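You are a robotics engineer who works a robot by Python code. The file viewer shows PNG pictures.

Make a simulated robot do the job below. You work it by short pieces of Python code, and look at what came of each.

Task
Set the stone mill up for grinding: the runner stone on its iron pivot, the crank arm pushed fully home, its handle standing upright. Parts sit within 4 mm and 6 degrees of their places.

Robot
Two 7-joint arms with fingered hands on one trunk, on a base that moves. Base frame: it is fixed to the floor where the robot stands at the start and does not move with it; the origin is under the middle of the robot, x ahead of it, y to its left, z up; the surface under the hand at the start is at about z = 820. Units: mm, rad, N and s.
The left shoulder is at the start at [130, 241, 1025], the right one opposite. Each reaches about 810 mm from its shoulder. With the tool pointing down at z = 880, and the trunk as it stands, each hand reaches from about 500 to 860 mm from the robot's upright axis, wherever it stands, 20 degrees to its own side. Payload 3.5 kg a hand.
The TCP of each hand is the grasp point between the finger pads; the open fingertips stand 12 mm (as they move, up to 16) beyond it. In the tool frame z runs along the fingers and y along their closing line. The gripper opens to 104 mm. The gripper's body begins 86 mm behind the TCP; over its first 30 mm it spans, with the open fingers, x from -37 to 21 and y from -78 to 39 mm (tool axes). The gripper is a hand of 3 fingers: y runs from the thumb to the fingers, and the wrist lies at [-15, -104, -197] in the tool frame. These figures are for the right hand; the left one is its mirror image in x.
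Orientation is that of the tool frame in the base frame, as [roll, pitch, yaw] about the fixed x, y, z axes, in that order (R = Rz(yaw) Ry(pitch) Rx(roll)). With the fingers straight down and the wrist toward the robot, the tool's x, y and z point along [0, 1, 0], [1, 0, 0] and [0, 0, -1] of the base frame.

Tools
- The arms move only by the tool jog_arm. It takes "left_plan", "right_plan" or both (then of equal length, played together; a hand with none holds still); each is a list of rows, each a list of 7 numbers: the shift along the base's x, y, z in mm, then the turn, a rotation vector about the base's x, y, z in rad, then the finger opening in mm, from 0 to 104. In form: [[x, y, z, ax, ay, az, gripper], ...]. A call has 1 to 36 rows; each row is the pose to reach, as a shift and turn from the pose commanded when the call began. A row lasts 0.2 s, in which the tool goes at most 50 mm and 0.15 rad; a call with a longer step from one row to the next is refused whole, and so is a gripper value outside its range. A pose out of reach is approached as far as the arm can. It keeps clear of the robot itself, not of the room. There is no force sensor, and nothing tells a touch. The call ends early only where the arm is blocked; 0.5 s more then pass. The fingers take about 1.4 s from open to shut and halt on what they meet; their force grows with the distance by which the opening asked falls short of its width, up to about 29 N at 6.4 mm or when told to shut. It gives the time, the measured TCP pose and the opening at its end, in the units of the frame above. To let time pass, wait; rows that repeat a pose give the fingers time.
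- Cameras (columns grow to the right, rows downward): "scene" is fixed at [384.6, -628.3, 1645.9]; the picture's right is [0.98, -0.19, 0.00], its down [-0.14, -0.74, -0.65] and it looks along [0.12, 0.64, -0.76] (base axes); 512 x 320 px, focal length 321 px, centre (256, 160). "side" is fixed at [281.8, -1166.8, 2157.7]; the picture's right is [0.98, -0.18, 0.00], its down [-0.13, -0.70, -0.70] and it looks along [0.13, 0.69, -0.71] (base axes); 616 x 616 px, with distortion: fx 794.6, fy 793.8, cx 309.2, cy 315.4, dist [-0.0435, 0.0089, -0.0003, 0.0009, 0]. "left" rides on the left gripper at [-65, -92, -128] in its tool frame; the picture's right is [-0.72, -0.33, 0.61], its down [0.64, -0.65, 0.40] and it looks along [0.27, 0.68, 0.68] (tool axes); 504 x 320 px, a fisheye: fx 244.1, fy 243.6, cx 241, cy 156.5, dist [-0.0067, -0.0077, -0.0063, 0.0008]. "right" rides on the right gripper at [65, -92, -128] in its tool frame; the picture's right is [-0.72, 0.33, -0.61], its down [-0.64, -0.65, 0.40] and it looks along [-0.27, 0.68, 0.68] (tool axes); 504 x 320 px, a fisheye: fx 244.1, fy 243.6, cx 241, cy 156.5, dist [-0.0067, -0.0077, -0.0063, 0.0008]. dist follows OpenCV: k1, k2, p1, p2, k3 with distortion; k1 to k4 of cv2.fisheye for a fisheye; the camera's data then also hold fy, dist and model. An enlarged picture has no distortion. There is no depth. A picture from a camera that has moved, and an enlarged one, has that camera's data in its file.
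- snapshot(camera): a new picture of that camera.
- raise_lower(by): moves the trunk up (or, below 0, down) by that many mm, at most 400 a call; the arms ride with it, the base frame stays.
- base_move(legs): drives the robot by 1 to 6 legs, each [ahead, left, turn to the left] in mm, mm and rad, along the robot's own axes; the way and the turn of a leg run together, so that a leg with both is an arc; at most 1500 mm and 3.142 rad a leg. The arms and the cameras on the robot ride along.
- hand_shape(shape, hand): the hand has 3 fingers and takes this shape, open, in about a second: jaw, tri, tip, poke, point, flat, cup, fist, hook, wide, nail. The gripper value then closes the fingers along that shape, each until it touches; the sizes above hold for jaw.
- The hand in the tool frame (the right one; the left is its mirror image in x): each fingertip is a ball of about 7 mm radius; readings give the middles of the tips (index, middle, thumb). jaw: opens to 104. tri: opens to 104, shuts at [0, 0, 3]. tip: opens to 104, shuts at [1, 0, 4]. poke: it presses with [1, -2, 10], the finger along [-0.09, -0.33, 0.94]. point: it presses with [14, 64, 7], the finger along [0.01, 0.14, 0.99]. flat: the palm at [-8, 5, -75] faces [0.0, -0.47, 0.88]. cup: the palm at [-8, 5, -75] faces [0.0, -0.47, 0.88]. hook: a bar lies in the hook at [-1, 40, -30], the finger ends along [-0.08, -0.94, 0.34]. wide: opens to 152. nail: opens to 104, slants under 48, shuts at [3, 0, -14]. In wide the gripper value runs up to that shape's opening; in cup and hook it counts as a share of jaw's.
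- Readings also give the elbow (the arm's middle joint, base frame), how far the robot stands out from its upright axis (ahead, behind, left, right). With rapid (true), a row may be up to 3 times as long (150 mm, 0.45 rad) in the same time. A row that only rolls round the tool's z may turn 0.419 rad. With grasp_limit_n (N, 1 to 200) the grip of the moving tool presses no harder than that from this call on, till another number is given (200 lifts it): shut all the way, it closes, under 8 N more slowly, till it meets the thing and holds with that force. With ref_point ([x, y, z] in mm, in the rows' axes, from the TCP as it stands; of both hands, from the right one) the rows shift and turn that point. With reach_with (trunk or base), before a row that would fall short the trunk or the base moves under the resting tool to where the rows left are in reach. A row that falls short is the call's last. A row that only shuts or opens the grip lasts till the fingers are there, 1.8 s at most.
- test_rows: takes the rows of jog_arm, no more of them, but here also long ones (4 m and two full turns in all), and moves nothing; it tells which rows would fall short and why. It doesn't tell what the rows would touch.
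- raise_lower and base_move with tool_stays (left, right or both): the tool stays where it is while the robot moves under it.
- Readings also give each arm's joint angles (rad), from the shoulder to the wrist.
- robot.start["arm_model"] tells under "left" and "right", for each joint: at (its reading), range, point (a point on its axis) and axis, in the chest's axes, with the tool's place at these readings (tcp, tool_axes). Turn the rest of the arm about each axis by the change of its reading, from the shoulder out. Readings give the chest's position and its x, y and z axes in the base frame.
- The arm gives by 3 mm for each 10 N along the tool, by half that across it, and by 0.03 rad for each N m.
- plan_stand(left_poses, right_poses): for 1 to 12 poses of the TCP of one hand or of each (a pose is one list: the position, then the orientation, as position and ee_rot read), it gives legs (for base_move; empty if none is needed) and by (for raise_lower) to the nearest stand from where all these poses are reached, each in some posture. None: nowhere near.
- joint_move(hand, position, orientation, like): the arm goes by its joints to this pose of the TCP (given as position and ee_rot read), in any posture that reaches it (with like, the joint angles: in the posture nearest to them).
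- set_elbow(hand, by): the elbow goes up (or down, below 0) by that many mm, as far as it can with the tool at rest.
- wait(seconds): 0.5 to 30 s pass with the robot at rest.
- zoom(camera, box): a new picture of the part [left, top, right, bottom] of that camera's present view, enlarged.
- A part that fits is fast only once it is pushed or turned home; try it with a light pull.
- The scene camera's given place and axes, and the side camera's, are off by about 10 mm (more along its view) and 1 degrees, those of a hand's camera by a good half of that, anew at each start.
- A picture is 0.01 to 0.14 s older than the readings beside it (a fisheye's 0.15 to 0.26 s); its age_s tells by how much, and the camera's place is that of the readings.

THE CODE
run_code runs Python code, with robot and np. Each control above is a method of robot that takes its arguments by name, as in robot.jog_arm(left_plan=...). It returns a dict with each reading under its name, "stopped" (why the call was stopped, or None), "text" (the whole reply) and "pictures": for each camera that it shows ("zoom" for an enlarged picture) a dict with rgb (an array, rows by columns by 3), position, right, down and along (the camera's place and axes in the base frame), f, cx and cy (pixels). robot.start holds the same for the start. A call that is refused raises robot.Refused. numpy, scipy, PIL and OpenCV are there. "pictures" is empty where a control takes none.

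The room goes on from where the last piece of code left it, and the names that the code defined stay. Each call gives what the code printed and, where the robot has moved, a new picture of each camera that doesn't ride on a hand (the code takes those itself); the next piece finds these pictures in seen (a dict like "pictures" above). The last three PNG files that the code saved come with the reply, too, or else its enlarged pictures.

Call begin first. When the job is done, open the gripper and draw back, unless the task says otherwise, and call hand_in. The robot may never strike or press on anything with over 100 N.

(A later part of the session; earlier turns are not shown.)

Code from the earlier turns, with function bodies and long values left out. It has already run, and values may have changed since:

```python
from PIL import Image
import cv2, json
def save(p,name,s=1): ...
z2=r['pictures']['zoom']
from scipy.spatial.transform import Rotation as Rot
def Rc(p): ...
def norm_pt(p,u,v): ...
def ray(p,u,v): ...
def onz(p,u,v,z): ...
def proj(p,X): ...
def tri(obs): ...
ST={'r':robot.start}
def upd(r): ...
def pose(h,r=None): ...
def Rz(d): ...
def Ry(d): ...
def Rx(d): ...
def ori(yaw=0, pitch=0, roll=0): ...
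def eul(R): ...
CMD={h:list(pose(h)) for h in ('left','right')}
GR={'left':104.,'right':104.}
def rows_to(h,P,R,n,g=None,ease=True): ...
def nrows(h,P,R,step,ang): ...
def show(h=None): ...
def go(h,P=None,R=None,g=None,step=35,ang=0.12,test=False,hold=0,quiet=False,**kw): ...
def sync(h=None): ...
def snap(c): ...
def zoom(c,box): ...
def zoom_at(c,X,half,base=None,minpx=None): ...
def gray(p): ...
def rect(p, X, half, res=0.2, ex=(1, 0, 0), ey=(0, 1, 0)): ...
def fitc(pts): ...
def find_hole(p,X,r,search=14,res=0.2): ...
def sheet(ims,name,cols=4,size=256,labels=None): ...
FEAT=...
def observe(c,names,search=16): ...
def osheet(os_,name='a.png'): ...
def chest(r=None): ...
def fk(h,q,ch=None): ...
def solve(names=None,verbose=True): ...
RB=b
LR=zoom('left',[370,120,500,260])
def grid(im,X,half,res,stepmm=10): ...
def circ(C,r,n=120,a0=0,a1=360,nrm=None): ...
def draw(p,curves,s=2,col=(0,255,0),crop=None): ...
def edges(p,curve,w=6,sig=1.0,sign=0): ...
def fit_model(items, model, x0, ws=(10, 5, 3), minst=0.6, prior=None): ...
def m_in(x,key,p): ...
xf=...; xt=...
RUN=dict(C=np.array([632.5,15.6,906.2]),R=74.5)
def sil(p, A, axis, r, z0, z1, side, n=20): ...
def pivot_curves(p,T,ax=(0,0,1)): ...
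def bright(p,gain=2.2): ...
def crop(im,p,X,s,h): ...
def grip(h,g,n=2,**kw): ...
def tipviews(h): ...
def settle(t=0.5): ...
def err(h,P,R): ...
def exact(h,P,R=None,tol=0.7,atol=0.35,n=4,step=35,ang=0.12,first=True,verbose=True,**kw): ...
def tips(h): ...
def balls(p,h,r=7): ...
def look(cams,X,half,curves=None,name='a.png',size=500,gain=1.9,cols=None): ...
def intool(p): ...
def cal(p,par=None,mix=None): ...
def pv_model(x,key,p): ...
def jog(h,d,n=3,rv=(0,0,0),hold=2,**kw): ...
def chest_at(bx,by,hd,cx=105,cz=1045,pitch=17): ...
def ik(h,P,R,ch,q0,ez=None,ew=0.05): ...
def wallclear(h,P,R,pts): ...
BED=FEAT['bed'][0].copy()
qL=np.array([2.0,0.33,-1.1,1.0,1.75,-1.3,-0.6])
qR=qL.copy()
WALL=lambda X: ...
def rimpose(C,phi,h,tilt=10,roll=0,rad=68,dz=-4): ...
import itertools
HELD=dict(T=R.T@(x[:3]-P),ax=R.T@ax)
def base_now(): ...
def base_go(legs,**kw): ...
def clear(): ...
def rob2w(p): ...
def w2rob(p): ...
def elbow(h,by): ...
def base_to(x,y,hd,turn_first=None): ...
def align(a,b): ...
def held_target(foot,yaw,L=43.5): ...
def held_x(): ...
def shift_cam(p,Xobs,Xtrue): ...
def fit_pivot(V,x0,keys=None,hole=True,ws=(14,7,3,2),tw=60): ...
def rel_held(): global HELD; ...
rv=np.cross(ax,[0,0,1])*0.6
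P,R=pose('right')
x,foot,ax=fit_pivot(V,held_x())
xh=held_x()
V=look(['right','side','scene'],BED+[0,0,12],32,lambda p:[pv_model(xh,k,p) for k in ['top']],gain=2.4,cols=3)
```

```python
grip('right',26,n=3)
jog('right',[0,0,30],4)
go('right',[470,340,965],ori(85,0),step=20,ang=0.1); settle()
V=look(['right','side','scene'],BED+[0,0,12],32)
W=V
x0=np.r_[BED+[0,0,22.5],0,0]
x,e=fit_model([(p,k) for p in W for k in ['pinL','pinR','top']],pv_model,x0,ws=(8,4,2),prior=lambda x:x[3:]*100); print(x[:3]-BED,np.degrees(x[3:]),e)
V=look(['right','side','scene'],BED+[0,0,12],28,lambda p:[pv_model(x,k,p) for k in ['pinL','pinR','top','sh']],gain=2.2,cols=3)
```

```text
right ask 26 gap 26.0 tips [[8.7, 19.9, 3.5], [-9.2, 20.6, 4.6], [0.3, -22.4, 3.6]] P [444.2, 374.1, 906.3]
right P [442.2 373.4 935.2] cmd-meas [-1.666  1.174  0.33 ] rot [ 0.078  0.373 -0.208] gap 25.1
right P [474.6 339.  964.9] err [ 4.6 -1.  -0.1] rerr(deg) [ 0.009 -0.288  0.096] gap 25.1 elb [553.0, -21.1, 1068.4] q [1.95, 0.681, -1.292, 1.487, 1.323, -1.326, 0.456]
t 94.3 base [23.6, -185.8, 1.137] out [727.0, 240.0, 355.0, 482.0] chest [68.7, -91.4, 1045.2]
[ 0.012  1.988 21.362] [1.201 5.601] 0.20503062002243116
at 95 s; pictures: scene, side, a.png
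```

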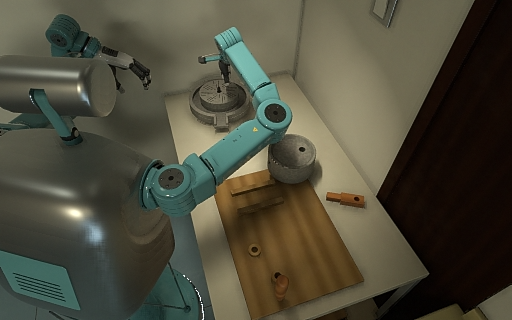

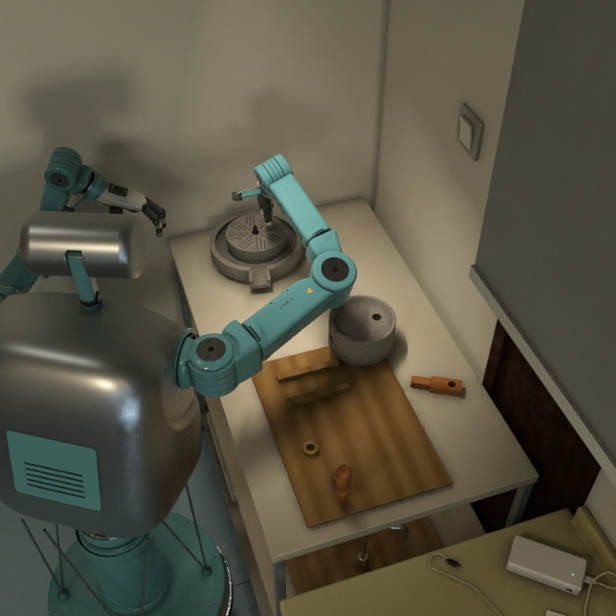

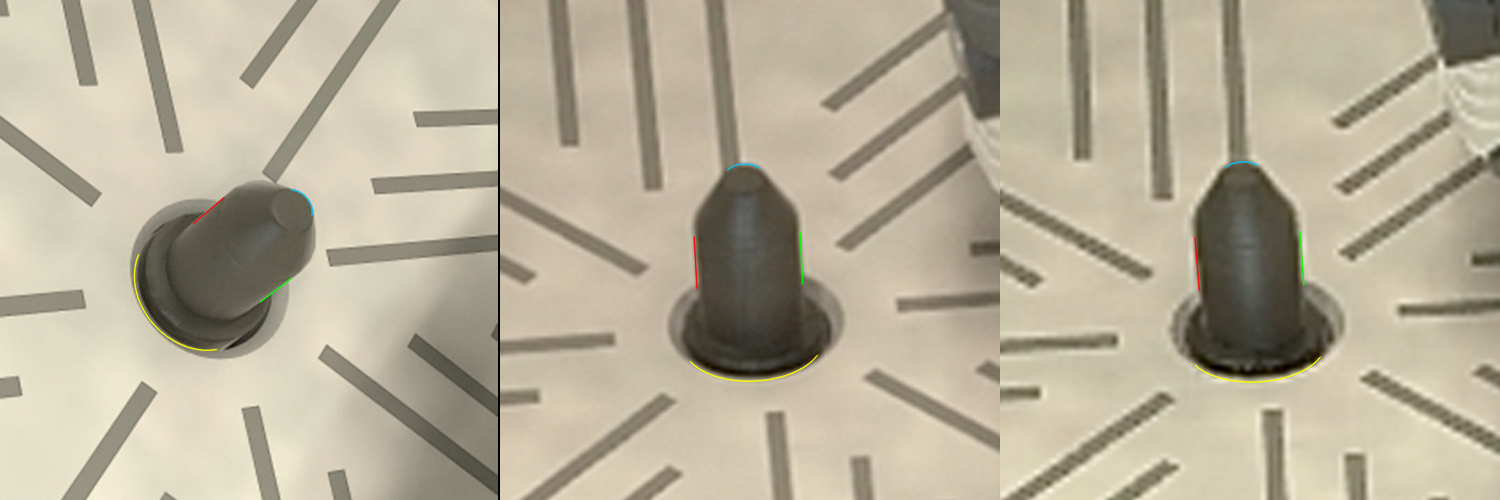

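```python
PTOP=x[:3].copy()
resu=[]
for by,hd,phi in itertools.product((-100,-120,-140),(64,68,72),(164,168,172)):
    bx=289-0.128*by-283; ch=chest_at(bx,by,hd); row=[by,hd,phi]; sc_=[]
    for h,ph,q in (('left',phi,qL),('right',phi-180,qR)):
        rr=[]
        for zt in (967,1003):
            P,R=rimpose([BED[0],BED[1],zt],ph,h,12,10,dz=0)
            q_,e,pts,m=ik(h,P,R,ch,q,zt+(45 if h=='left' else 110),0.05); w=wallclear(h,P,R,pts)
            rr.append([-e,583-np.linalg.norm(pts[5]-pts[1]),m,w['el'],min(w['wr'],w['cam'])])
        rr=np.min(rr,0); row+=list(rr if h=='left' else rr[:3])
    resu.append(row)
resu=np.array(resu)
print('by hd phi | e reachmargin m wallel wallwr | e reachmargin m')
print(np.array2string(resu,formatter={'float':lambda v:'%6.2f'%v if abs(v)<2 else '%6.0f'%v},threshold=10000))
def oncyl(p,u,v,C,r):
    o,d=ray(p,u,v); a=d[:2]@d[:2]; oc=o[:2]-np.array(C)[:2]; b=oc@d[:2]; c=oc@oc-r*r
    return o+d*(-b-np.sqrt(b*b-a*c))/a
P3=[cal(p) for p in (z2,RB,LR)]
xf,e=fit_model(list(zip(P3,[(-10,190),(-40,140),(0,360)])),m_in,xf); xt,e=fit_model(list(zip(P3,[(0,360)]*3)),m_in,xt); print(xf,xt)
for uv in [(406,676),(494,723),(490,768),(406,722)]:
    X=oncyl(P3[1],uv[0]/2,uv[1]/2,xt,74.5); print(X,np.degrees(np.arctan2(X[1]-xt[1],X[0]-xt[0]))%360)
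print('feed dir',np.degrees(np.arctan2(*(FEAT['feed'][0]-xt[:3])[1::-1])),np.linalg.norm((FEAT['feed'][0]-xt[:3])[:2]))
```

```text
by hd phi | e reachmargin m wallel wallwr | e reachmargin m
[[  -100     64    164  -0.00     78   0.47    -10      6  -0.00     34   0.30]
 [  -100     64    168  -0.00     88   0.49    -13     20  -0.00     21   0.28]
 [  -100     64    172  -0.00     98   0.50    -14     34  -0.00      8   0.20]
 [  -100     68    164  -0.00     60   0.33     12      6  -0.00     47   0.30]
 [  -100     68    168  -0.00     70   0.36      8     20  -0.00     34   0.28]
 [  -100     68    172  -0.00     80   0.37      6     34  -0.00     21   0.26]
 [  -100     72    164  -0.00     41   0.17     38      6  -0.00     58   0.29]
 [  -100     72    168  -0.00     52   0.21     32     20  -0.00     45   0.28]
 [  -100     72    172  -0.00     62   0.24     28     34  -0.00     33   0.27]
 [  -120     64    164  -0.00     68   0.47     10      6  -0.00     21   0.30]
 [  -120     64    168  -0.00     78   0.49      7     20  -0.00      8   0.26]
 [  -120     64    172  -0.00     88   0.50      5     34     -5   0.07   0.07]
 [  -120     68    164  -0.00     49   0.32     34      6  -0.00     34   0.30]
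 [  -120     68    168  -0.00     60   0.35     29     20  -0.00     21   0.28]
 [  -120     68    172  -0.00     70   0.37     26     34  -0.00      8   0.20]
 [  -120     72    164  -0.00     31   0.13     65      6  -0.00     46   0.30]
 [  -120     72    168  -0.00     42   0.19     55     20  -0.00     33   0.28]
 [  -120     72    172  -0.00     52   0.22     50     34  -0.00     20   0.26]
 [  -140     64    164  -0.00     57   0.46     32      6  -0.00      7   0.28]
 [  -140     64    168  -0.00     68   0.49     28     20     -5   0.07   0.10]
 [  -140     64    172  -0.00     78   0.50     25     34    -16   0.07   0.11]
 [  -140     68    164  -0.00     38   0.29     59      6  -0.00     21   0.30]
 [  -140     68    168  -0.00     50   0.33     51     20  -0.00      8   0.26]
 [  -140     68    172  -0.00     60   0.36     47     34     -5   0.07   0.07]
 [  -140     72    164  -0.00     20   0.05     98      6  -0.00     33   0.30]
 [  -140     72    168  -0.00     31   0.15     82     20  -0.00     20   0.28]
 [  -140     72    172  -0.00     42   0.20     73     34  -0.00      7   0.19]]
[632.856  15.849 896.554  59.725] [636.989  14.387 906.758  70.564]
[562.508  16.085 875.142] 178.69406429060197
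[565.395  -6.218 878.021] 196.055955757199
[565.405  -6.251 856.237] 196.08275375805175
[562.509  16.124 854.332] 178.66372498048912
feed dir 14.985492417009901 32.464463593591056
at 95 s; pictures: none, as the robot has not moved
```

```python
xt,e=fit_model(list(zip(P3,[(0,360)]*3)),m_in,xf+[0,0,11.2,6.8],ws=(3,2)); print(xt,e)
RUN['C']=xt[:3].copy()
for uv in [(406,676),(494,723),(490,768),(406,722)]:
    X=oncyl(P3[1],uv[0]/2,uv[1]/2,xt,74.5); print(X,np.degrees(np.arctan2(X[1]-xt[1],X[0]-xt[0]))%360)
print('feed dir',np.degrees(np.arctan2(*(FEAT['feed'][0]-xt[:3])[1::-1])),np.linalg.norm((FEAT['feed'][0]-xt[:3])[:2]))
TILT,ROLL,PHI=11,11,168
go('right',[520,290,1010],ori(110,5),step=25); 
upd(robot.hand_shape(shape='tri',hand='left')); grip('left',36); grip('right',36)
base_go([[0,0,np.radians(6)]])
Cv=np.array([BED[0]+9,BED[1]-70,1005])
PR,RR=rimpose(Cv,PHI-180,'right',TILT,ROLL,dz=0); PL,RL=rimpose(Cv,PHI,'left',TILT,ROLL,dz=0)
go('right',PR+[15,-3,0],RR,test=True); go('left',PL+[-15,3,0],RL,test=True)
```

```text
[632.961  15.849 907.464  66.753] 0.19717279526471682
[558.548  12.254 882.321] 182.76610194344266
[562.569  -8.546 883.013] 199.11416247851318
[562.58   -8.578 861.579] 199.1399678211519
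[558.546  12.29  861.996] 182.7383870462321
feed dir 11.083463570915114 36.06065374782057
right P [ 524.5  290.7 1010.1] err [4.5 0.7 0.1] rerr(deg) [ 0.337 -0.364  0.432] gap 25.1 elb [571.2, -66.8, 1066.1] q [1.948, 0.853, -1.143, 1.391, 1.703, -1.34, -0.234]
t 96.3 base [23.6, -185.8, 1.137] out [694.0, 240.0, 354.0, 522.0] chest [69.5, -89.2, 1043.3]
left ask 36 gap 36.5 tips [[-8.0, 26.3, 3.8], [8.9, 24.0, 4.2], [0.1, -24.6, 3.3]] P [180.8, 239.5, 1039.7]
right ask 36 gap 34.0 tips [[7.9, 25.2, 4.0], [-9.2, 25.9, 4.4], [-0.3, -25.9, 2.7]] P [524.4, 290.7, 1010.3]
time: 101.3
left P [ 133.8  254.9 1040.1] err [-1.529 -1.743 -0.9  ] rerr(deg) [-0.111 -0.348 -0.061] gap 36.5 elb [-119.5, 303.3, 963.0] q [1.525, 0.206, -0.393, 2.047, 1.384, -1.918, 0.237]
right P [ 470.6  341.6 1008.4] err [4.307 1.14  0.3  ] rerr(deg) [ 0.192 -0.352  0.317] gap 34.0 elb [557.8, -10.3, 1066.7] q [1.95, 0.852, -1.145, 1.389, 1.702, -1.344, -0.23]
t 101.3 base [25.1, -188.2, 1.238] out [697.0, 240.0, 354.0, 522.0] chest [58.6, -84.8, 1042.2]
left wall clearance {'sh': 345, 'el': 63, 'wr': 124, 'cam': 241, 'tips': 199}
every row is in reach
right fingertips at the last pose, as now bent (base frame): [[514.0, 286.0, 1005.0], [518.0, 302.0, 1009.0], [565.0, 285.0, 999.0]]
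every row is in reach
left fingertips at the last pose, as now bent (base frame): [[395.0, 307.0, 1003.0], [398.0, 323.0, 1006.0], [348.0, 327.0, 996.0]]
at 101 s; pictures: scene, side
```

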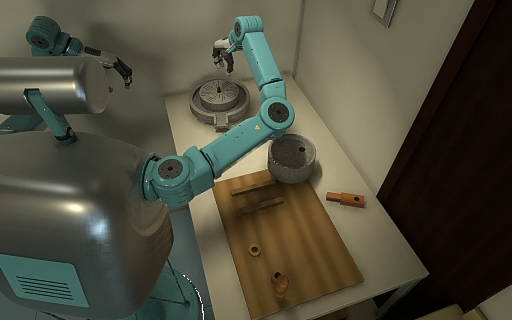

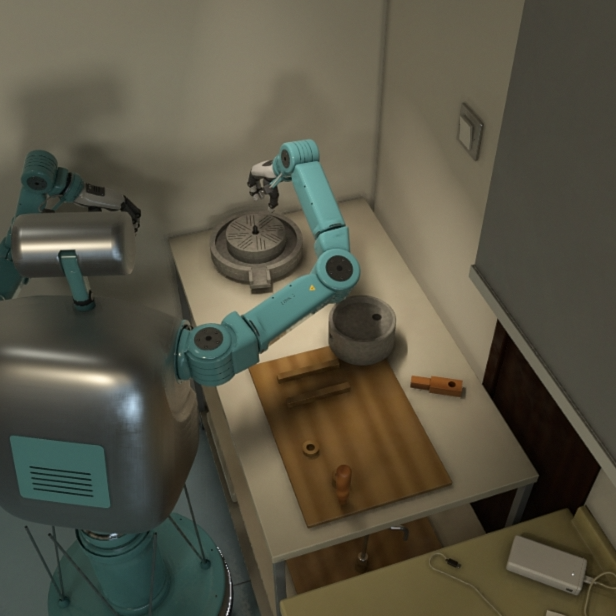

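```python
go('right',PR+[15,-3,0],RR,step=25,ang=0.1)
go('left',(CMD['left'][0]+PL+[-15,3,0])/2,Rot.from_matrix([CMD['left'][1],RL]).mean().as_matrix(),step=25); clear()
go('left',PL+[-15,3,0],RL,step=25); clear()
show(); print(w2rob(ST['r']['left_elbow']))
```

```text
right P [ 540.6  288.4 1005.8] err [4.16  0.714 0.8  ] rerr(deg) [ 0.332 -0.093  0.009] gap 34.0 elb [546.5, 17.7, 1069.3] q [1.923, 0.745, -0.956, 0.757, 2.011, -1.894, -1.499]
t 104.1 base [25.1, -188.2, 1.238] out [660.0, 240.0, 354.0, 531.0] chest [58.3, -84.7, 1042.2]
left P [ 251.   286.1 1021.2] err [-3.37  -3.202 -1.8  ] rerr(deg) [-0.135 -0.243 -0.067] gap 36.9 elb [-101.5, 303.9, 1013.6] q [1.717, 0.183, -0.822, 1.689, 1.36, -1.464, -0.009]
t 106.0 base [25.1, -188.2, 1.238] out [660.0, 240.0, 342.0, 531.0] chest [58.2, -84.8, 1042.7]
left wall clearance {'sh': 344, 'el': 60, 'wr': 109, 'cam': 221, 'tips': 182}
left P [ 372.1  319.6 1003.5] err [-1.312 -2.362 -1.5  ] rerr(deg) [-0.234 -0.272 -0.31 ] gap 36.9 elb [-16.0, 273.9, 1056.1] q [1.876, -0.101, -1.019, 1.086, 1.435, -1.206, -0.412]
t 107.9 base [25.0, -188.2, 1.238] out [660.0, 240.0, 299.0, 530.0] chest [58.2, -84.3, 1041.8]
left wall clearance {'sh': 344, 'el': 101, 'wr': 90, 'cam': 196, 'tips': 161}
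left P [ 372.1  319.6 1003.5] err [-1.312 -2.362 -1.5  ] rerr(deg) [-0.234 -0.272 -0.31 ] gap 36.9 elb [-16.0, 273.9, 1056.1] q [1.876, -0.101, -1.019, 1.086, 1.435, -1.206, -0.412]
right P [ 540.5  288.6 1005.7] err [4.06  0.914 0.7  ] rerr(deg) [ 0.343 -0.324  0.251] gap 34.0 elb [546.5, 17.7, 1069.3] q [1.925, 0.745, -0.958, 0.761, 2.009, -1.894, -1.497]
t 107.9 base [25.0, -188.2, 1.238] out [660.0, 240.0, 299.0, 530.0] chest [58.2, -84.3, 1041.8]
[ 423.352  189.713 1056.1  ]
at 108 s; pictures: scene, side
```

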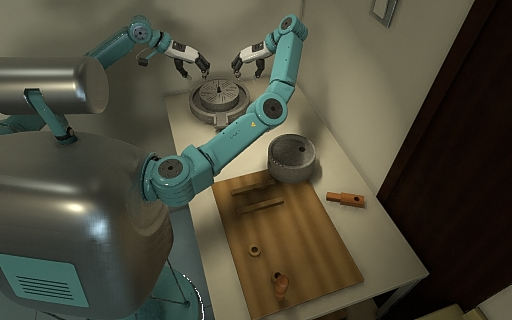

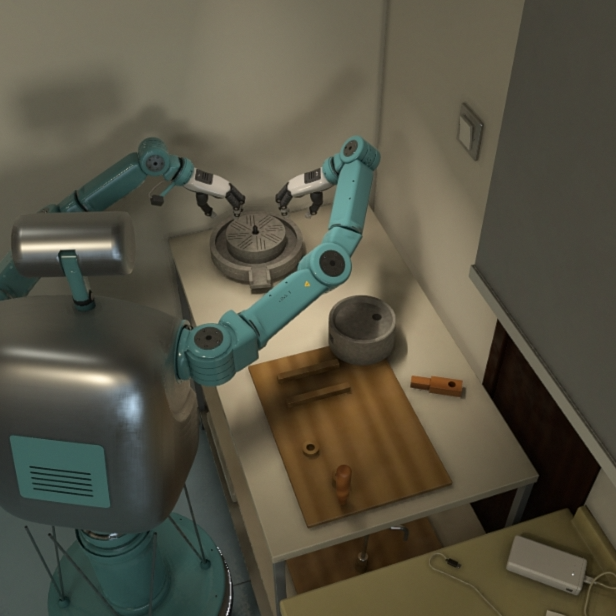

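```python
b,hd=base_now()
P_,T_,pts=fk('right',ST['r']['right_joint angles']); print('wrist r',np.hypot(*(pts[5]-b)[:2]),np.hypot(*(pts[6]-b)[:2]),pts[5])
ang=lambda v: np.degrees(np.arctan2(v[1],v[0]))
D=ang(RUN['C']-b)-ang(Cv-b); print(D)
base_go([[0,0,np.radians(D)]])
b,hd2=base_now(); PH0=PHI+hd2-hd; print(PH0)
ims=[]
for c in ('left','right'):
    p=cal(snap(c)); ims.append(draw(bright(p,1.6),[circ(RUN['C'],66.7)],2))
Image.fromarray(np.vstack(ims)).save('a.png')
```

```text
wrist r 776.7381375557975 754.1016875293157 [ 671.717  242.008 1178.657]
-30.357783695961963
time: 109.9
left P [ 584.1   64.7 1003.8] err [-2.35  -1.333 -1.5  ] rerr(deg) [-0.341 -0.111 -0.31 ] gap 36.9 elb [233.1, 227.1, 1053.4] q [1.874, -0.101, -1.019, 1.087, 1.431, -1.206, -0.408]
right P [ 711.2  -49.8 1005.8] err [ 3.942 -1.335  0.7  ] rerr(deg) [ 0.124 -0.455  0.251] gap 34.0 elb [571.6, -282.8, 1067.9] q [1.923, 0.747, -0.958, 0.761, 2.009, -1.894, -1.497]
t 109.9 base [23.9, -185.0, 0.69] out [660.0, 240.0, 299.0, 531.0] chest [104.8, -117.5, 1042.5]
left wall clearance {'sh': 293, 'el': 179, 'wr': 302, 'cam': 399, 'tips': 430}
136.60191282683087
at 110 s; pictures: scene, side, a.png
```

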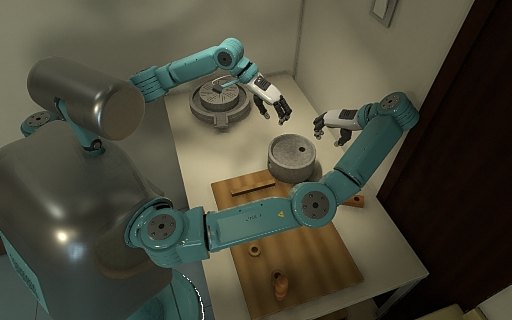

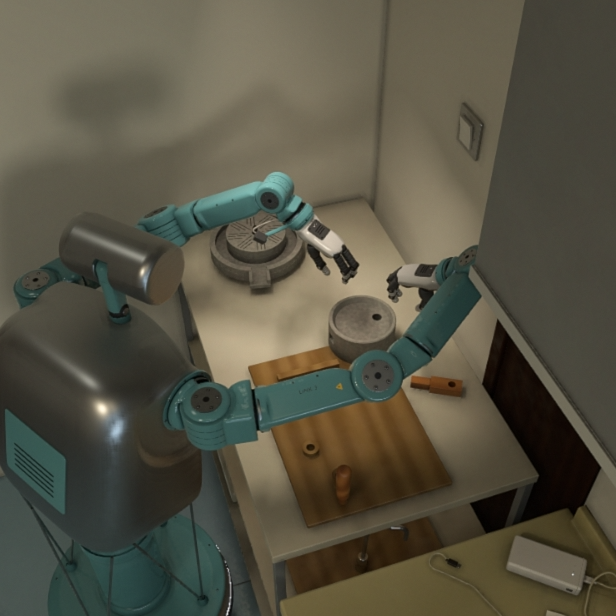

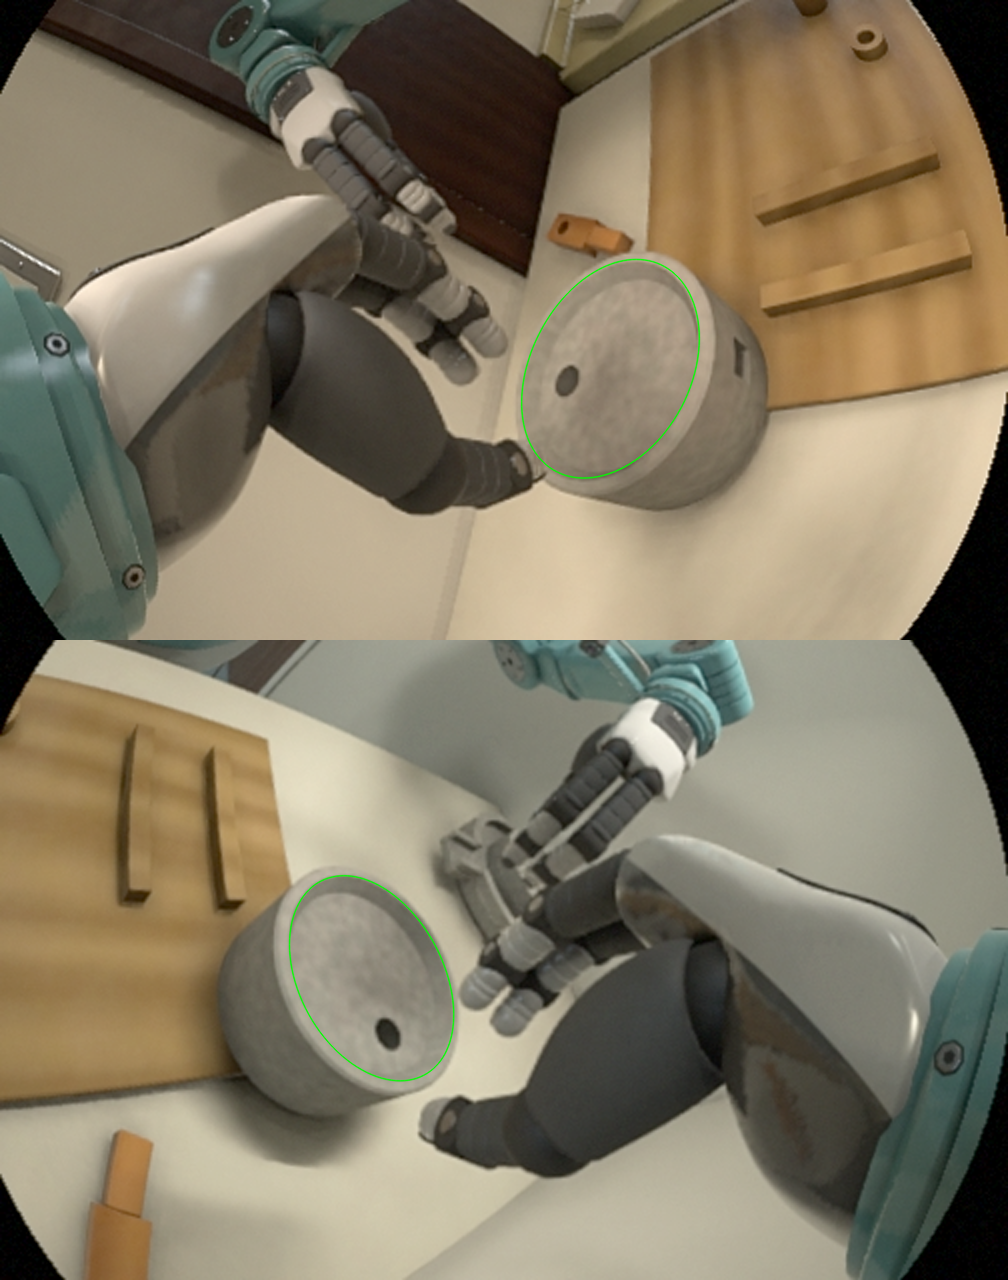

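```python
def go2(tl,tr,g=None,step=25,ang=0.08,hold=2,quiet=False,n=None,test=False,**kw):
    T={'left':tl,'right':tr}
    n=n or max(nrows(h,*T[h],step,ang) for h in T)
    plans={}
    for h in T:
        rows=rows_to(h,T[h][0],T[h][1],n,g); plans[h+'_plan']=rows+[rows[-1]]*hold
    if test: t=robot.test_rows(**plans); print(t['text']); return t
    r=upd(robot.jog_arm(**plans,**kw))
    for h in T:
        CMD[h]=[np.array(T[h][0],float),T[h][1]]
        if g is not None: GR[h]=g
    if r.get('stopped') or 'short' in r['text']: print(r['text'][:700])
    if not quiet: show()
    return r
def exact2(tl,tr,n=2,tol=1.2,**kw):
    T={'left':tl,'right':tr}
    off={h:CMD[h][0]-pose(h)[0] for h in T}
    go2(*[(T[h][0]+0.7*off[h],T[h][1]) for h in T],quiet=True,**kw)
    for i in range(n):
        E={h:err(h,*T[h]) for h in T}
        if max(np.linalg.norm(E[h][0]) for h in T)<tol: break
        if max(np.linalg.norm(E[h][0]) for h in T)>9: print('large error'); break
        go2(*[(CMD[h][0]+(0.7*E[h][0] if np.linalg.norm(E[h][0])>=tol else 0),CMD[h][1]) for h in T],quiet=True,n=2)
    for h in T: print(h,'at',pose(h)[0],'rest',err(h,*T[h])[0],np.degrees(err(h,*T[h])[1]),'cmd-meas',CMD[h][0]-pose(h)[0],'elb',ST['r'][h+'_elbow'])
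def rims(C,phi,dz,rad=68.5):
    return rimpose(C,phi,'left',TILT,ROLL,rad,dz), rimpose(C,phi-180,'right',TILT,ROLL,rad,dz)
exact2(*rims(RUN['C'],PH0,30))
def run_curves(C): return [circ(C,66.7),circ(C-[0,0,11],59.7),circ(C-[0,0,2],74.5)]
def look_rim():
    ims=[]
    for h in ('left','right'):
        P,R=pose(h); z=cal(zoom_at(h,P-[0,0,15],48,cal(snap(h)))); ims.append(draw(bright(z,1.8),run_curves(RUN['C'])+balls(z,h),1.2))
    for c in ('side','scene'):
        z=cal(zoom_at(c,RUN['C'],120,cal(snap(c)))); ims.append(draw(bright(z,1.8),run_curves(RUN['C'])+balls(z,'left')+balls(z,'right'),1.2))
    sheet(ims,'a.png',2,600)
look_rim()
```

```text
left at [583.2  62.5 936. ] rest [-0.011  0.413  1.464] [0.3   0.151 0.196] cmd-meas [3.58  1.574 2.884] elb [219.2, 244.7, 1025.1]
right at [683.1 -31.3 937.8] rest [-0.367  0.085 -0.336] [-0.168  0.575 -0.182] cmd-meas [-4.199  2.26   0.174] elb [574.9, -312.6, 1015.8]
at 113 s; pictures: scene, side, a.png
```

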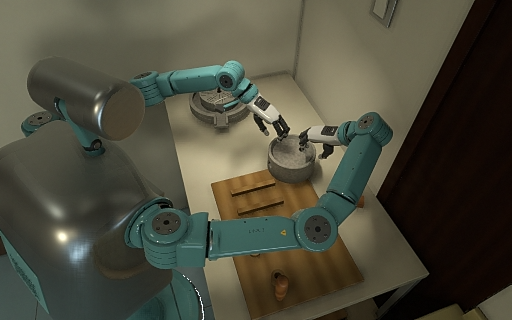

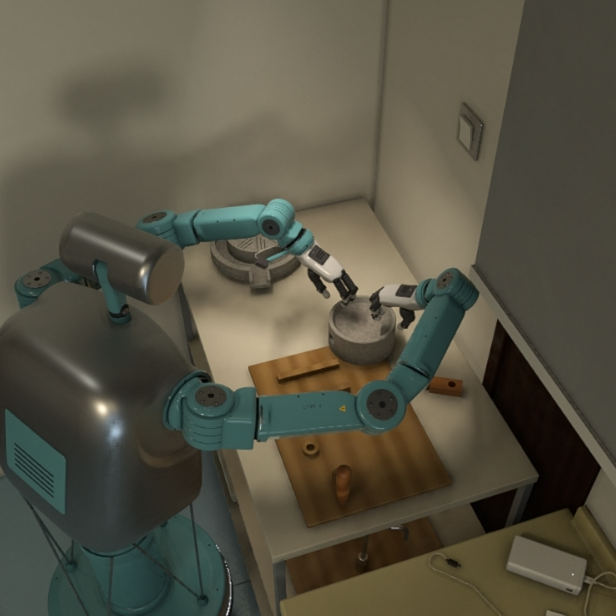

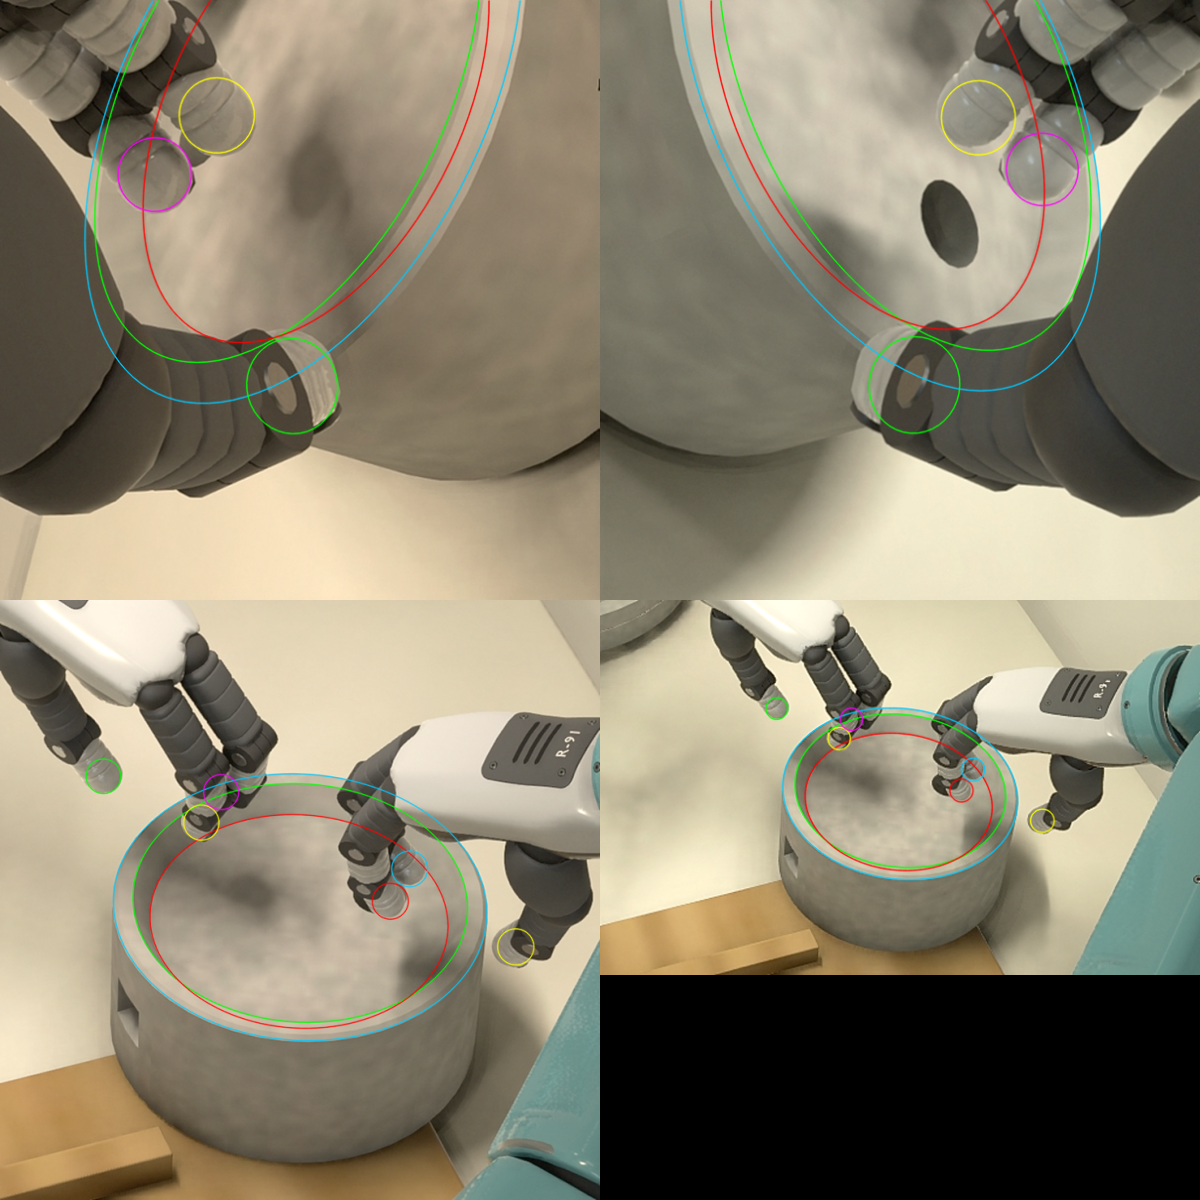

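```python
upd(robot.set_elbow(hand='right',by=45.)); show('right')
exact2(*rims(RUN['C'],PH0,0),step=10)
print(tips('left'),tips('right'))
look_rim()
```

```text
right P [683.  -31.3 938. ] err [ 4.099 -2.26   0.026] rerr(deg) [ 0.168 -0.575  0.182] gap 34.0 elb [573.6, -333.2, 1060.8] q [1.967, 0.92, -1.463, 1.1, 2.36, -1.525, -1.539]
t 114.4 base [23.9, -185.1, 0.69] out [649.0, 240.0, 300.0, 530.0] chest [105.0, -117.6, 1042.0]
left at [581.9  63.5 906.3] rest [ 1.289 -0.587  1.164] [0.3   0.151 0.196] cmd-meas [3.291 1.513 2.084] elb [217.0, 249.9, 1007.5]
right at [683.3 -30.9 908. ] rest [-0.567 -0.315 -0.536] [-0.168  0.575 -0.182] cmd-meas [-3.436  1.267 -0.554] elb [571.4, -337.7, 1046.6]
[[595.539  39.332 906.2  ]
 [606.46   52.136 908.833]
 [564.862  81.611 897.457]] [[659.298 -19.211 907.152]
 [670.239  -6.428 910.308]
 [702.72  -46.664 900.752]]
at 117 s; pictures: scene, side, a.png
```

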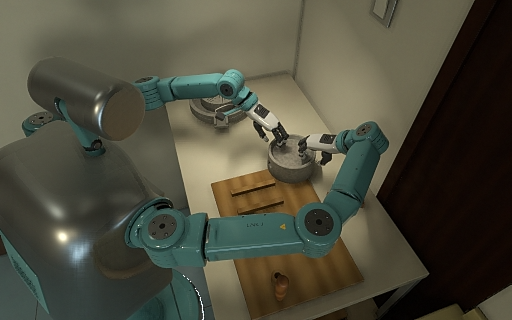

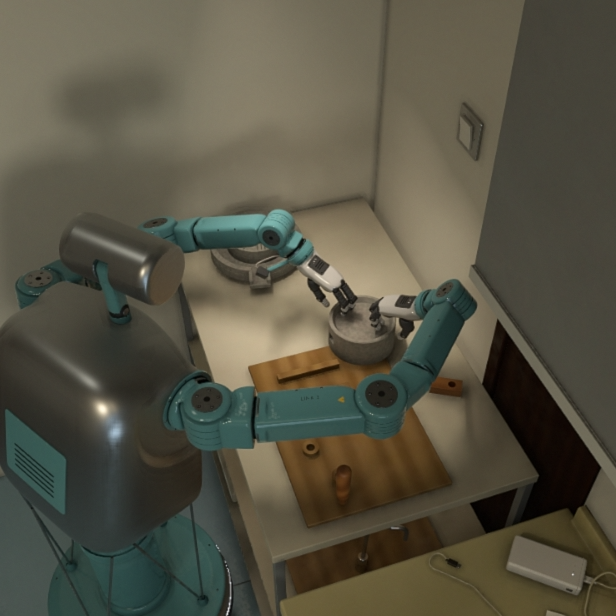

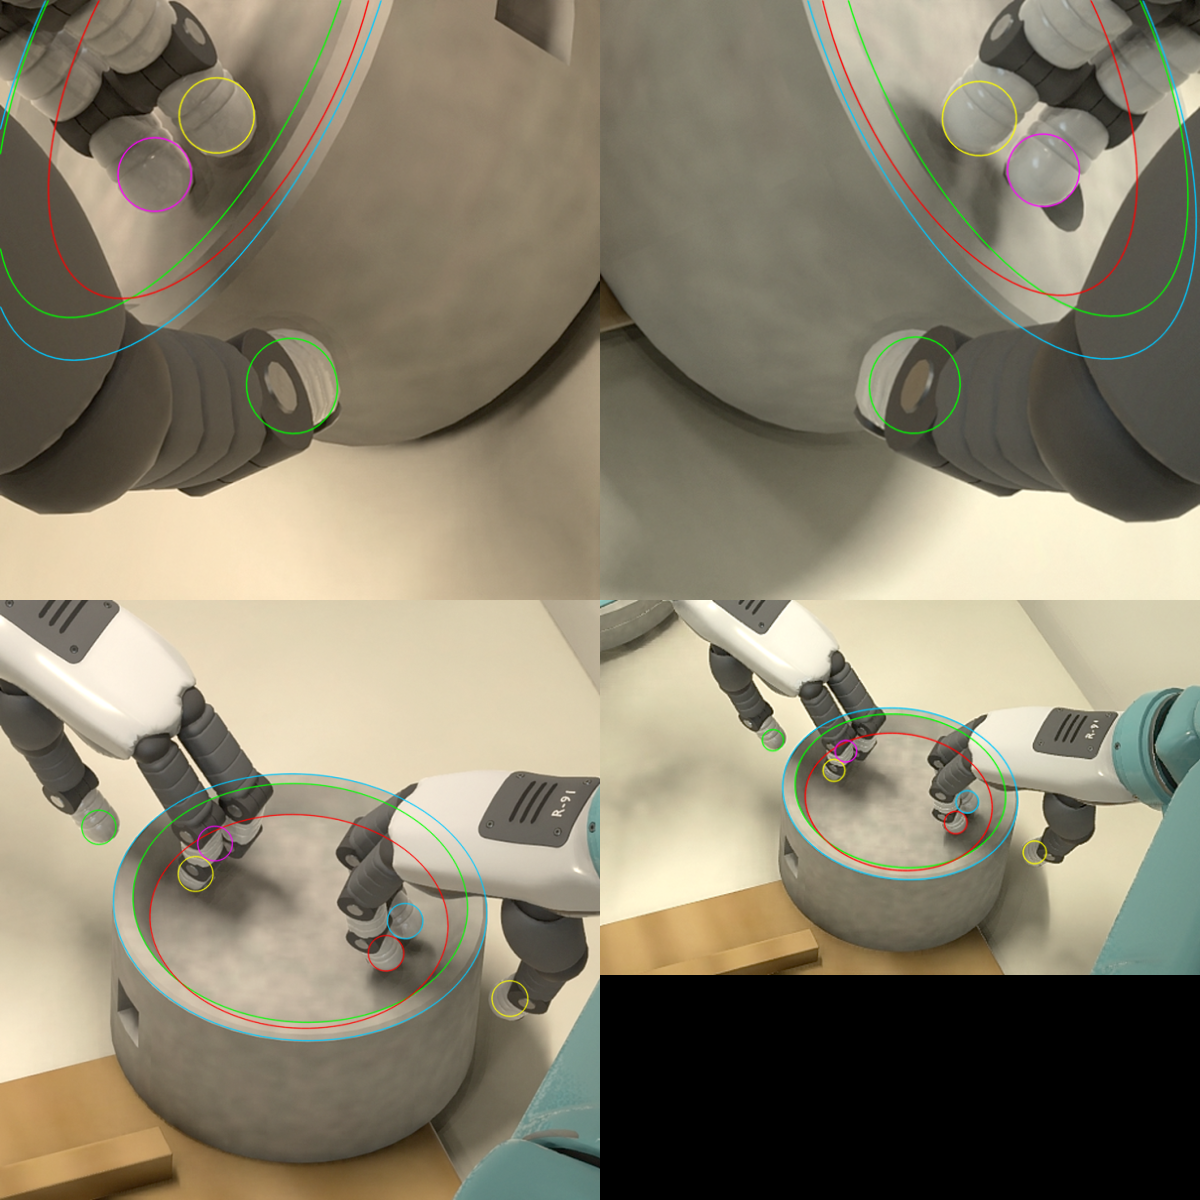

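```python
def jog2(dl,dr=None,n=3,hold=2,g=None,rv=(0,0,0),C=None,quiet=False,**kw):
    dl=np.array(dl,float); dr=dl if dr is None else np.array(dr,float); rv=np.array(rv,float)
    plans={}; new={}
    for h,d in (('left',dl),('right',dr)):
        if g is not None: GR[h]=g
        arm=(pose(h)[0]-C) if C is not None else np.zeros(3); rows=[]
        for i in range(1,n+1):
            s=i/n
            if n>=4: s=0.4*s+0.6*(3*s*s-2*s**3)
            sh=d*s+Rot.from_rotvec(rv*s).apply(arm)-arm
            rows.append([*map(float,sh),*map(float,rv*s),float(GR[h])])
        plans[h+'_plan']=rows+[rows[-1]]*hold
        new[h]=[CMD[h][0]+sh,Rot.from_rotvec(rv).as_matrix()@CMD[h][1]]
    r=upd(robot.jog_arm(**plans,**kw)); CMD.update(new)
    if r.get('stopped') or 'short' in r['text']: print(r['text'][:700])
    if not quiet: st2()
    return r
def st2():
    for h in ('left','right'):
        print(h,'P',pose(h)[0],'cmd-meas',CMD[h][0]-pose(h)[0],'rot',np.degrees(Rot.from_matrix(CMD[h][1]@pose(h)[1].T).as_rotvec()),'gap',ST['r'][h+'_finger_gap'],'tips',ST['r'][h+'_fingertips'])
jog2([0.4,-0.4,-0.5],[0,0,-1.6],n=2,g=20.,hold=3)
print(tips('left'),tips('right'))
jog2([0,0,0],n=1,hold=3,g=0.,grasp_limit_n=6)
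jog2([0,0,0],n=1,hold=4,g=0.,grasp_limit_n=200)
print(tips('left'),tips('right'))
look_rim()
```

```text
left P [581.5  63.  906. ] cmd-meas [4.091 1.613 1.884] rot [0.3   0.151 0.196] gap 19.6 tips [[-8.7, 16.7, 4.6], [8.6, 16.8, 4.4], [0.7, -18.5, 2.6]]
right P [683.5 -30.2 906.7] cmd-meas [-3.636  0.567 -0.854] rot [-0.168  0.575 -0.182] gap 20.2 tips [[8.6, 17.1, 4.1], [-9.0, 16.7, 4.4], [-0.1, -17.8, 2.6]]
[[588.302  45.074 903.147]
 [600.018  57.321 906.626]
 [569.996  76.487 900.062]] [[665.04  -24.209 904.144]
 [677.133 -11.806 907.296]
 [696.775 -40.909 900.981]]
left P [582.2  62.6 909. ] cmd-meas [ 3.391  2.013 -1.116] rot [0.413 0.353 0.24 ] gap 2.0 tips [[-8.6, 8.9, 5.1], [7.9, 7.1, 4.7], [0.3, -10.9, 2.4]]
right P [683.5 -30.9 908.5] cmd-meas [-3.636  1.267 -2.654] rot [-0.245  0.493 -0.147] gap 3.9 tips [[9.2, 9.1, 4.2], [-9.2, 6.1, 3.7], [0.3, -11.6, 2.3]]
left P [585.   62.5 909.9] cmd-meas [ 0.591  2.113 -2.016] rot [ 0.634  0.762 -0.36 ] gap 0.0 tips [[-12.4, 7.0, 4.2], [9.0, 5.6, 3.1], [-1.4, -11.5, 3.6]]
right P [684.2 -31.4 908.5] cmd-meas [-4.336  1.767 -2.654] rot [-0.605  0.445 -0.375] gap 1.9 tips [[3.7, 5.7, 3.1], [-9.5, 6.0, 2.0], [1.1, -9.2, 3.7]]
[[582.731  48.7   904.919]
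 [595.739  65.075 909.794]
 [577.139  69.464 903.827]] [[677.474 -29.533 905.842]
 [686.076 -20.201 909.642]
 [690.293 -37.06  902.988]]
at 122 s; pictures: scene, side, a.png
```

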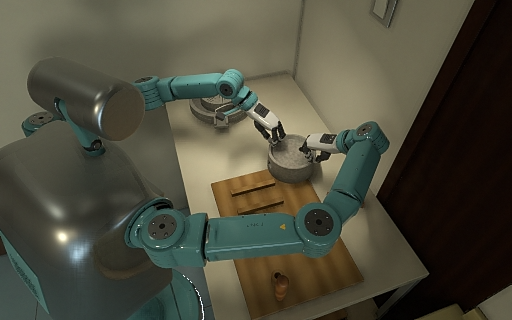

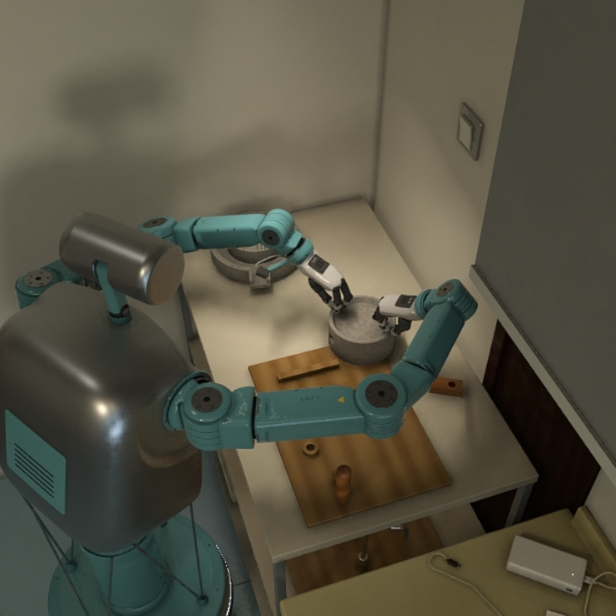

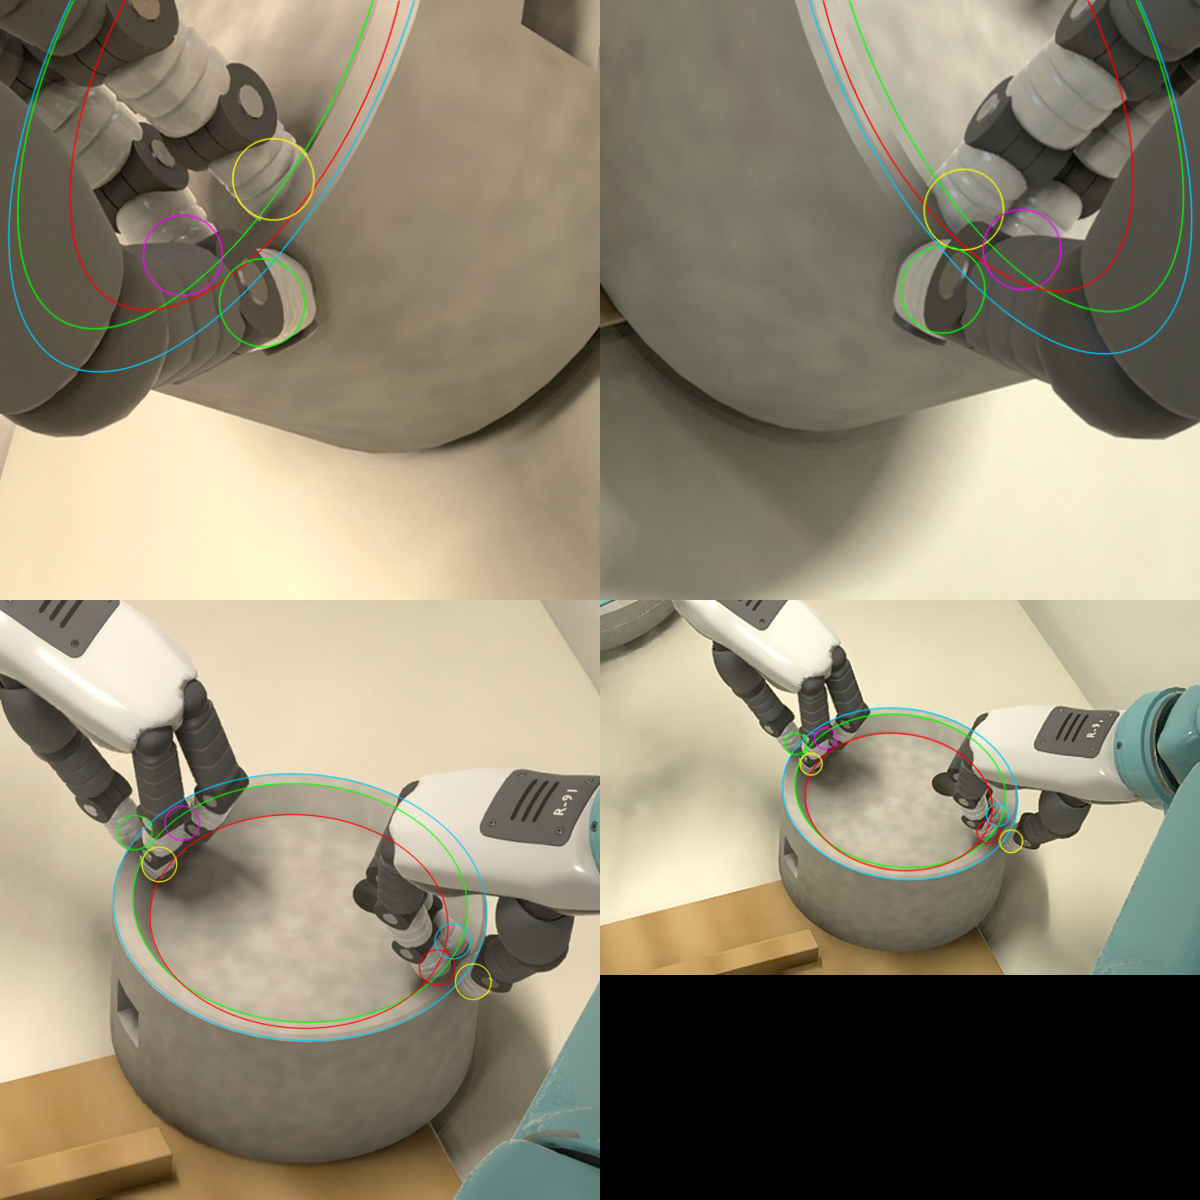

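```python
def run_model(x,key,p):
    C=np.array(x[:3]); nr=np.array([x[3],x[4]]); ax=Rot.from_rotvec([x[3],x[4],0]).apply([0,0,1.])
    kind,a0,a1=key; n=max(8,int(abs(a1-a0)/3))
    if kind=='in': return circ(C,66.7,n,a0,a1,nr)
    if kind=='floor': return circ(C-11*ax,59.7,n,a0,a1,nr)
    if kind=='out': return circ(C-2*ax,74.5,n,a0,a1,nr)
    if kind=='bot': return circ(C-RH*ax,74.2,n,a0,a1,nr)
    if kind=='feed': return circ(C-11*ax+Rot.from_rotvec([x[3],x[4],0]).apply([36.1*np.cos(x[5]),36.1*np.sin(x[5]),0]),10.8,24,0,345,nr)
RH=73.
def run_pics(C):
    return [cal(zoom_at(c,C-[0,0,25],105,cal(snap(c)))) for c in ('side','scene')]
ref=run_pics(RUN['C'])
def shift_px(a,b,box):
    u0,v0,u1,v1=[int(t) for t in box]; A=gray(a).astype(np.float32); B=gray(b).astype(np.float32)
    m=cv2.matchTemplate(B,A[v0:v1,u0:u1],cv2.TM_CCOEFF_NORMED); v,u=np.unravel_index(m.argmax(),m.shape)
    f=lambda l,c,r:0.5*(l-r)/(l-2*c+r)
    return np.array([u-u0+f(m[v,u-1],m[v,u],m[v,u+1]),v-v0+f(m[v-1,u],m[v,u],m[v+1,u])]),m.max()
def stone_dz():
    now=run_pics(RUN['C']); p=ref[0]; out=[]
    for X in (RUN['C']+[-73,-14,-35],RUN['C']+[-5,-72,-2]):
        uv=proj(p,X); d,q=shift_px(p,now[0],[uv[0]-28,uv[1]-35,uv[0]+28,uv[1]+35]); k=(proj(p,X+[0,0,1])-uv)[1]
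        out.append((round(d[1]/k,1),round(d[0]/3,1),round(float(q),2)))
    print('stone dz,dx,match (socket, front rim):',out); return now
for i in range(3):
    jog2([0,0,3],n=3,hold=2); now=stone_dz()
look_rim()
```

```text
left P [582.8  64.6 910.3] cmd-meas [2.791 0.013 0.584] rot [0.333 0.352 0.286] gap 0.1 tips [[-9.6, 7.2, 3.6], [11.1, 5.4, 2.8], [-0.3, -9.2, 3.3]]
right P [683.1 -32.2 909.8] cmd-meas [-3.236  2.567 -0.954] rot [-0.278  0.291 -0.582] gap 1.8 tips [[3.7, 5.7, 3.1], [-10.1, 6.0, 4.2], [-0.7, -9.7, 4.2]]
stone dz,dx,match (socket, front rim): [(np.float64(0.2), np.float64(0.1), 1.0), (np.float64(0.1), np.float64(-0.3), 1.0)]
left P [582.6  63.  915.8] cmd-meas [ 2.991  1.613 -1.916] rot [0.338 0.191 0.264] gap 1.1 tips [[-8.2, 2.8, 2.6], [9.6, 2.5, 2.2], [0.3, -3.8, 1.1]]
right P [685.3 -29.4 915.4] cmd-meas [-5.436 -0.233 -3.554] rot [-0.334  0.732  0.047] gap 1.7 tips [[7.7, 4.1, 2.3], [-8.6, 4.3, 2.9], [-0.3, -4.9, 0.4]]
stone dz,dx,match (socket, front rim): [(np.float64(0.1), np.float64(0.1), 0.98), (np.float64(0.1), np.float64(-0.2), 1.0)]
left P [581.5  62.5 917.5] cmd-meas [ 4.091  2.113 -0.616] rot [0.336 0.271 0.333] gap 0.0 tips [[-9.1, 3.7, 4.0], [8.7, 4.0, 3.3], [-0.2, -4.1, 1.3]]
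right P [683.6 -31.9 916.3] cmd-meas [-3.736  2.267 -1.454] rot [-0.169  0.575 -0.297] gap 1.0 tips [[7.6, 4.9, 2.7], [-8.7, 5.0, 2.8], [-1.3, -4.4, 1.5]]
stone dz,dx,match (socket, front rim): [(np.float64(-0.6), np.float64(0.2), 0.99), (np.float64(0.1), np.float64(-0.2), 1.0)]
at 127 s; pictures: scene, side, a.png
```

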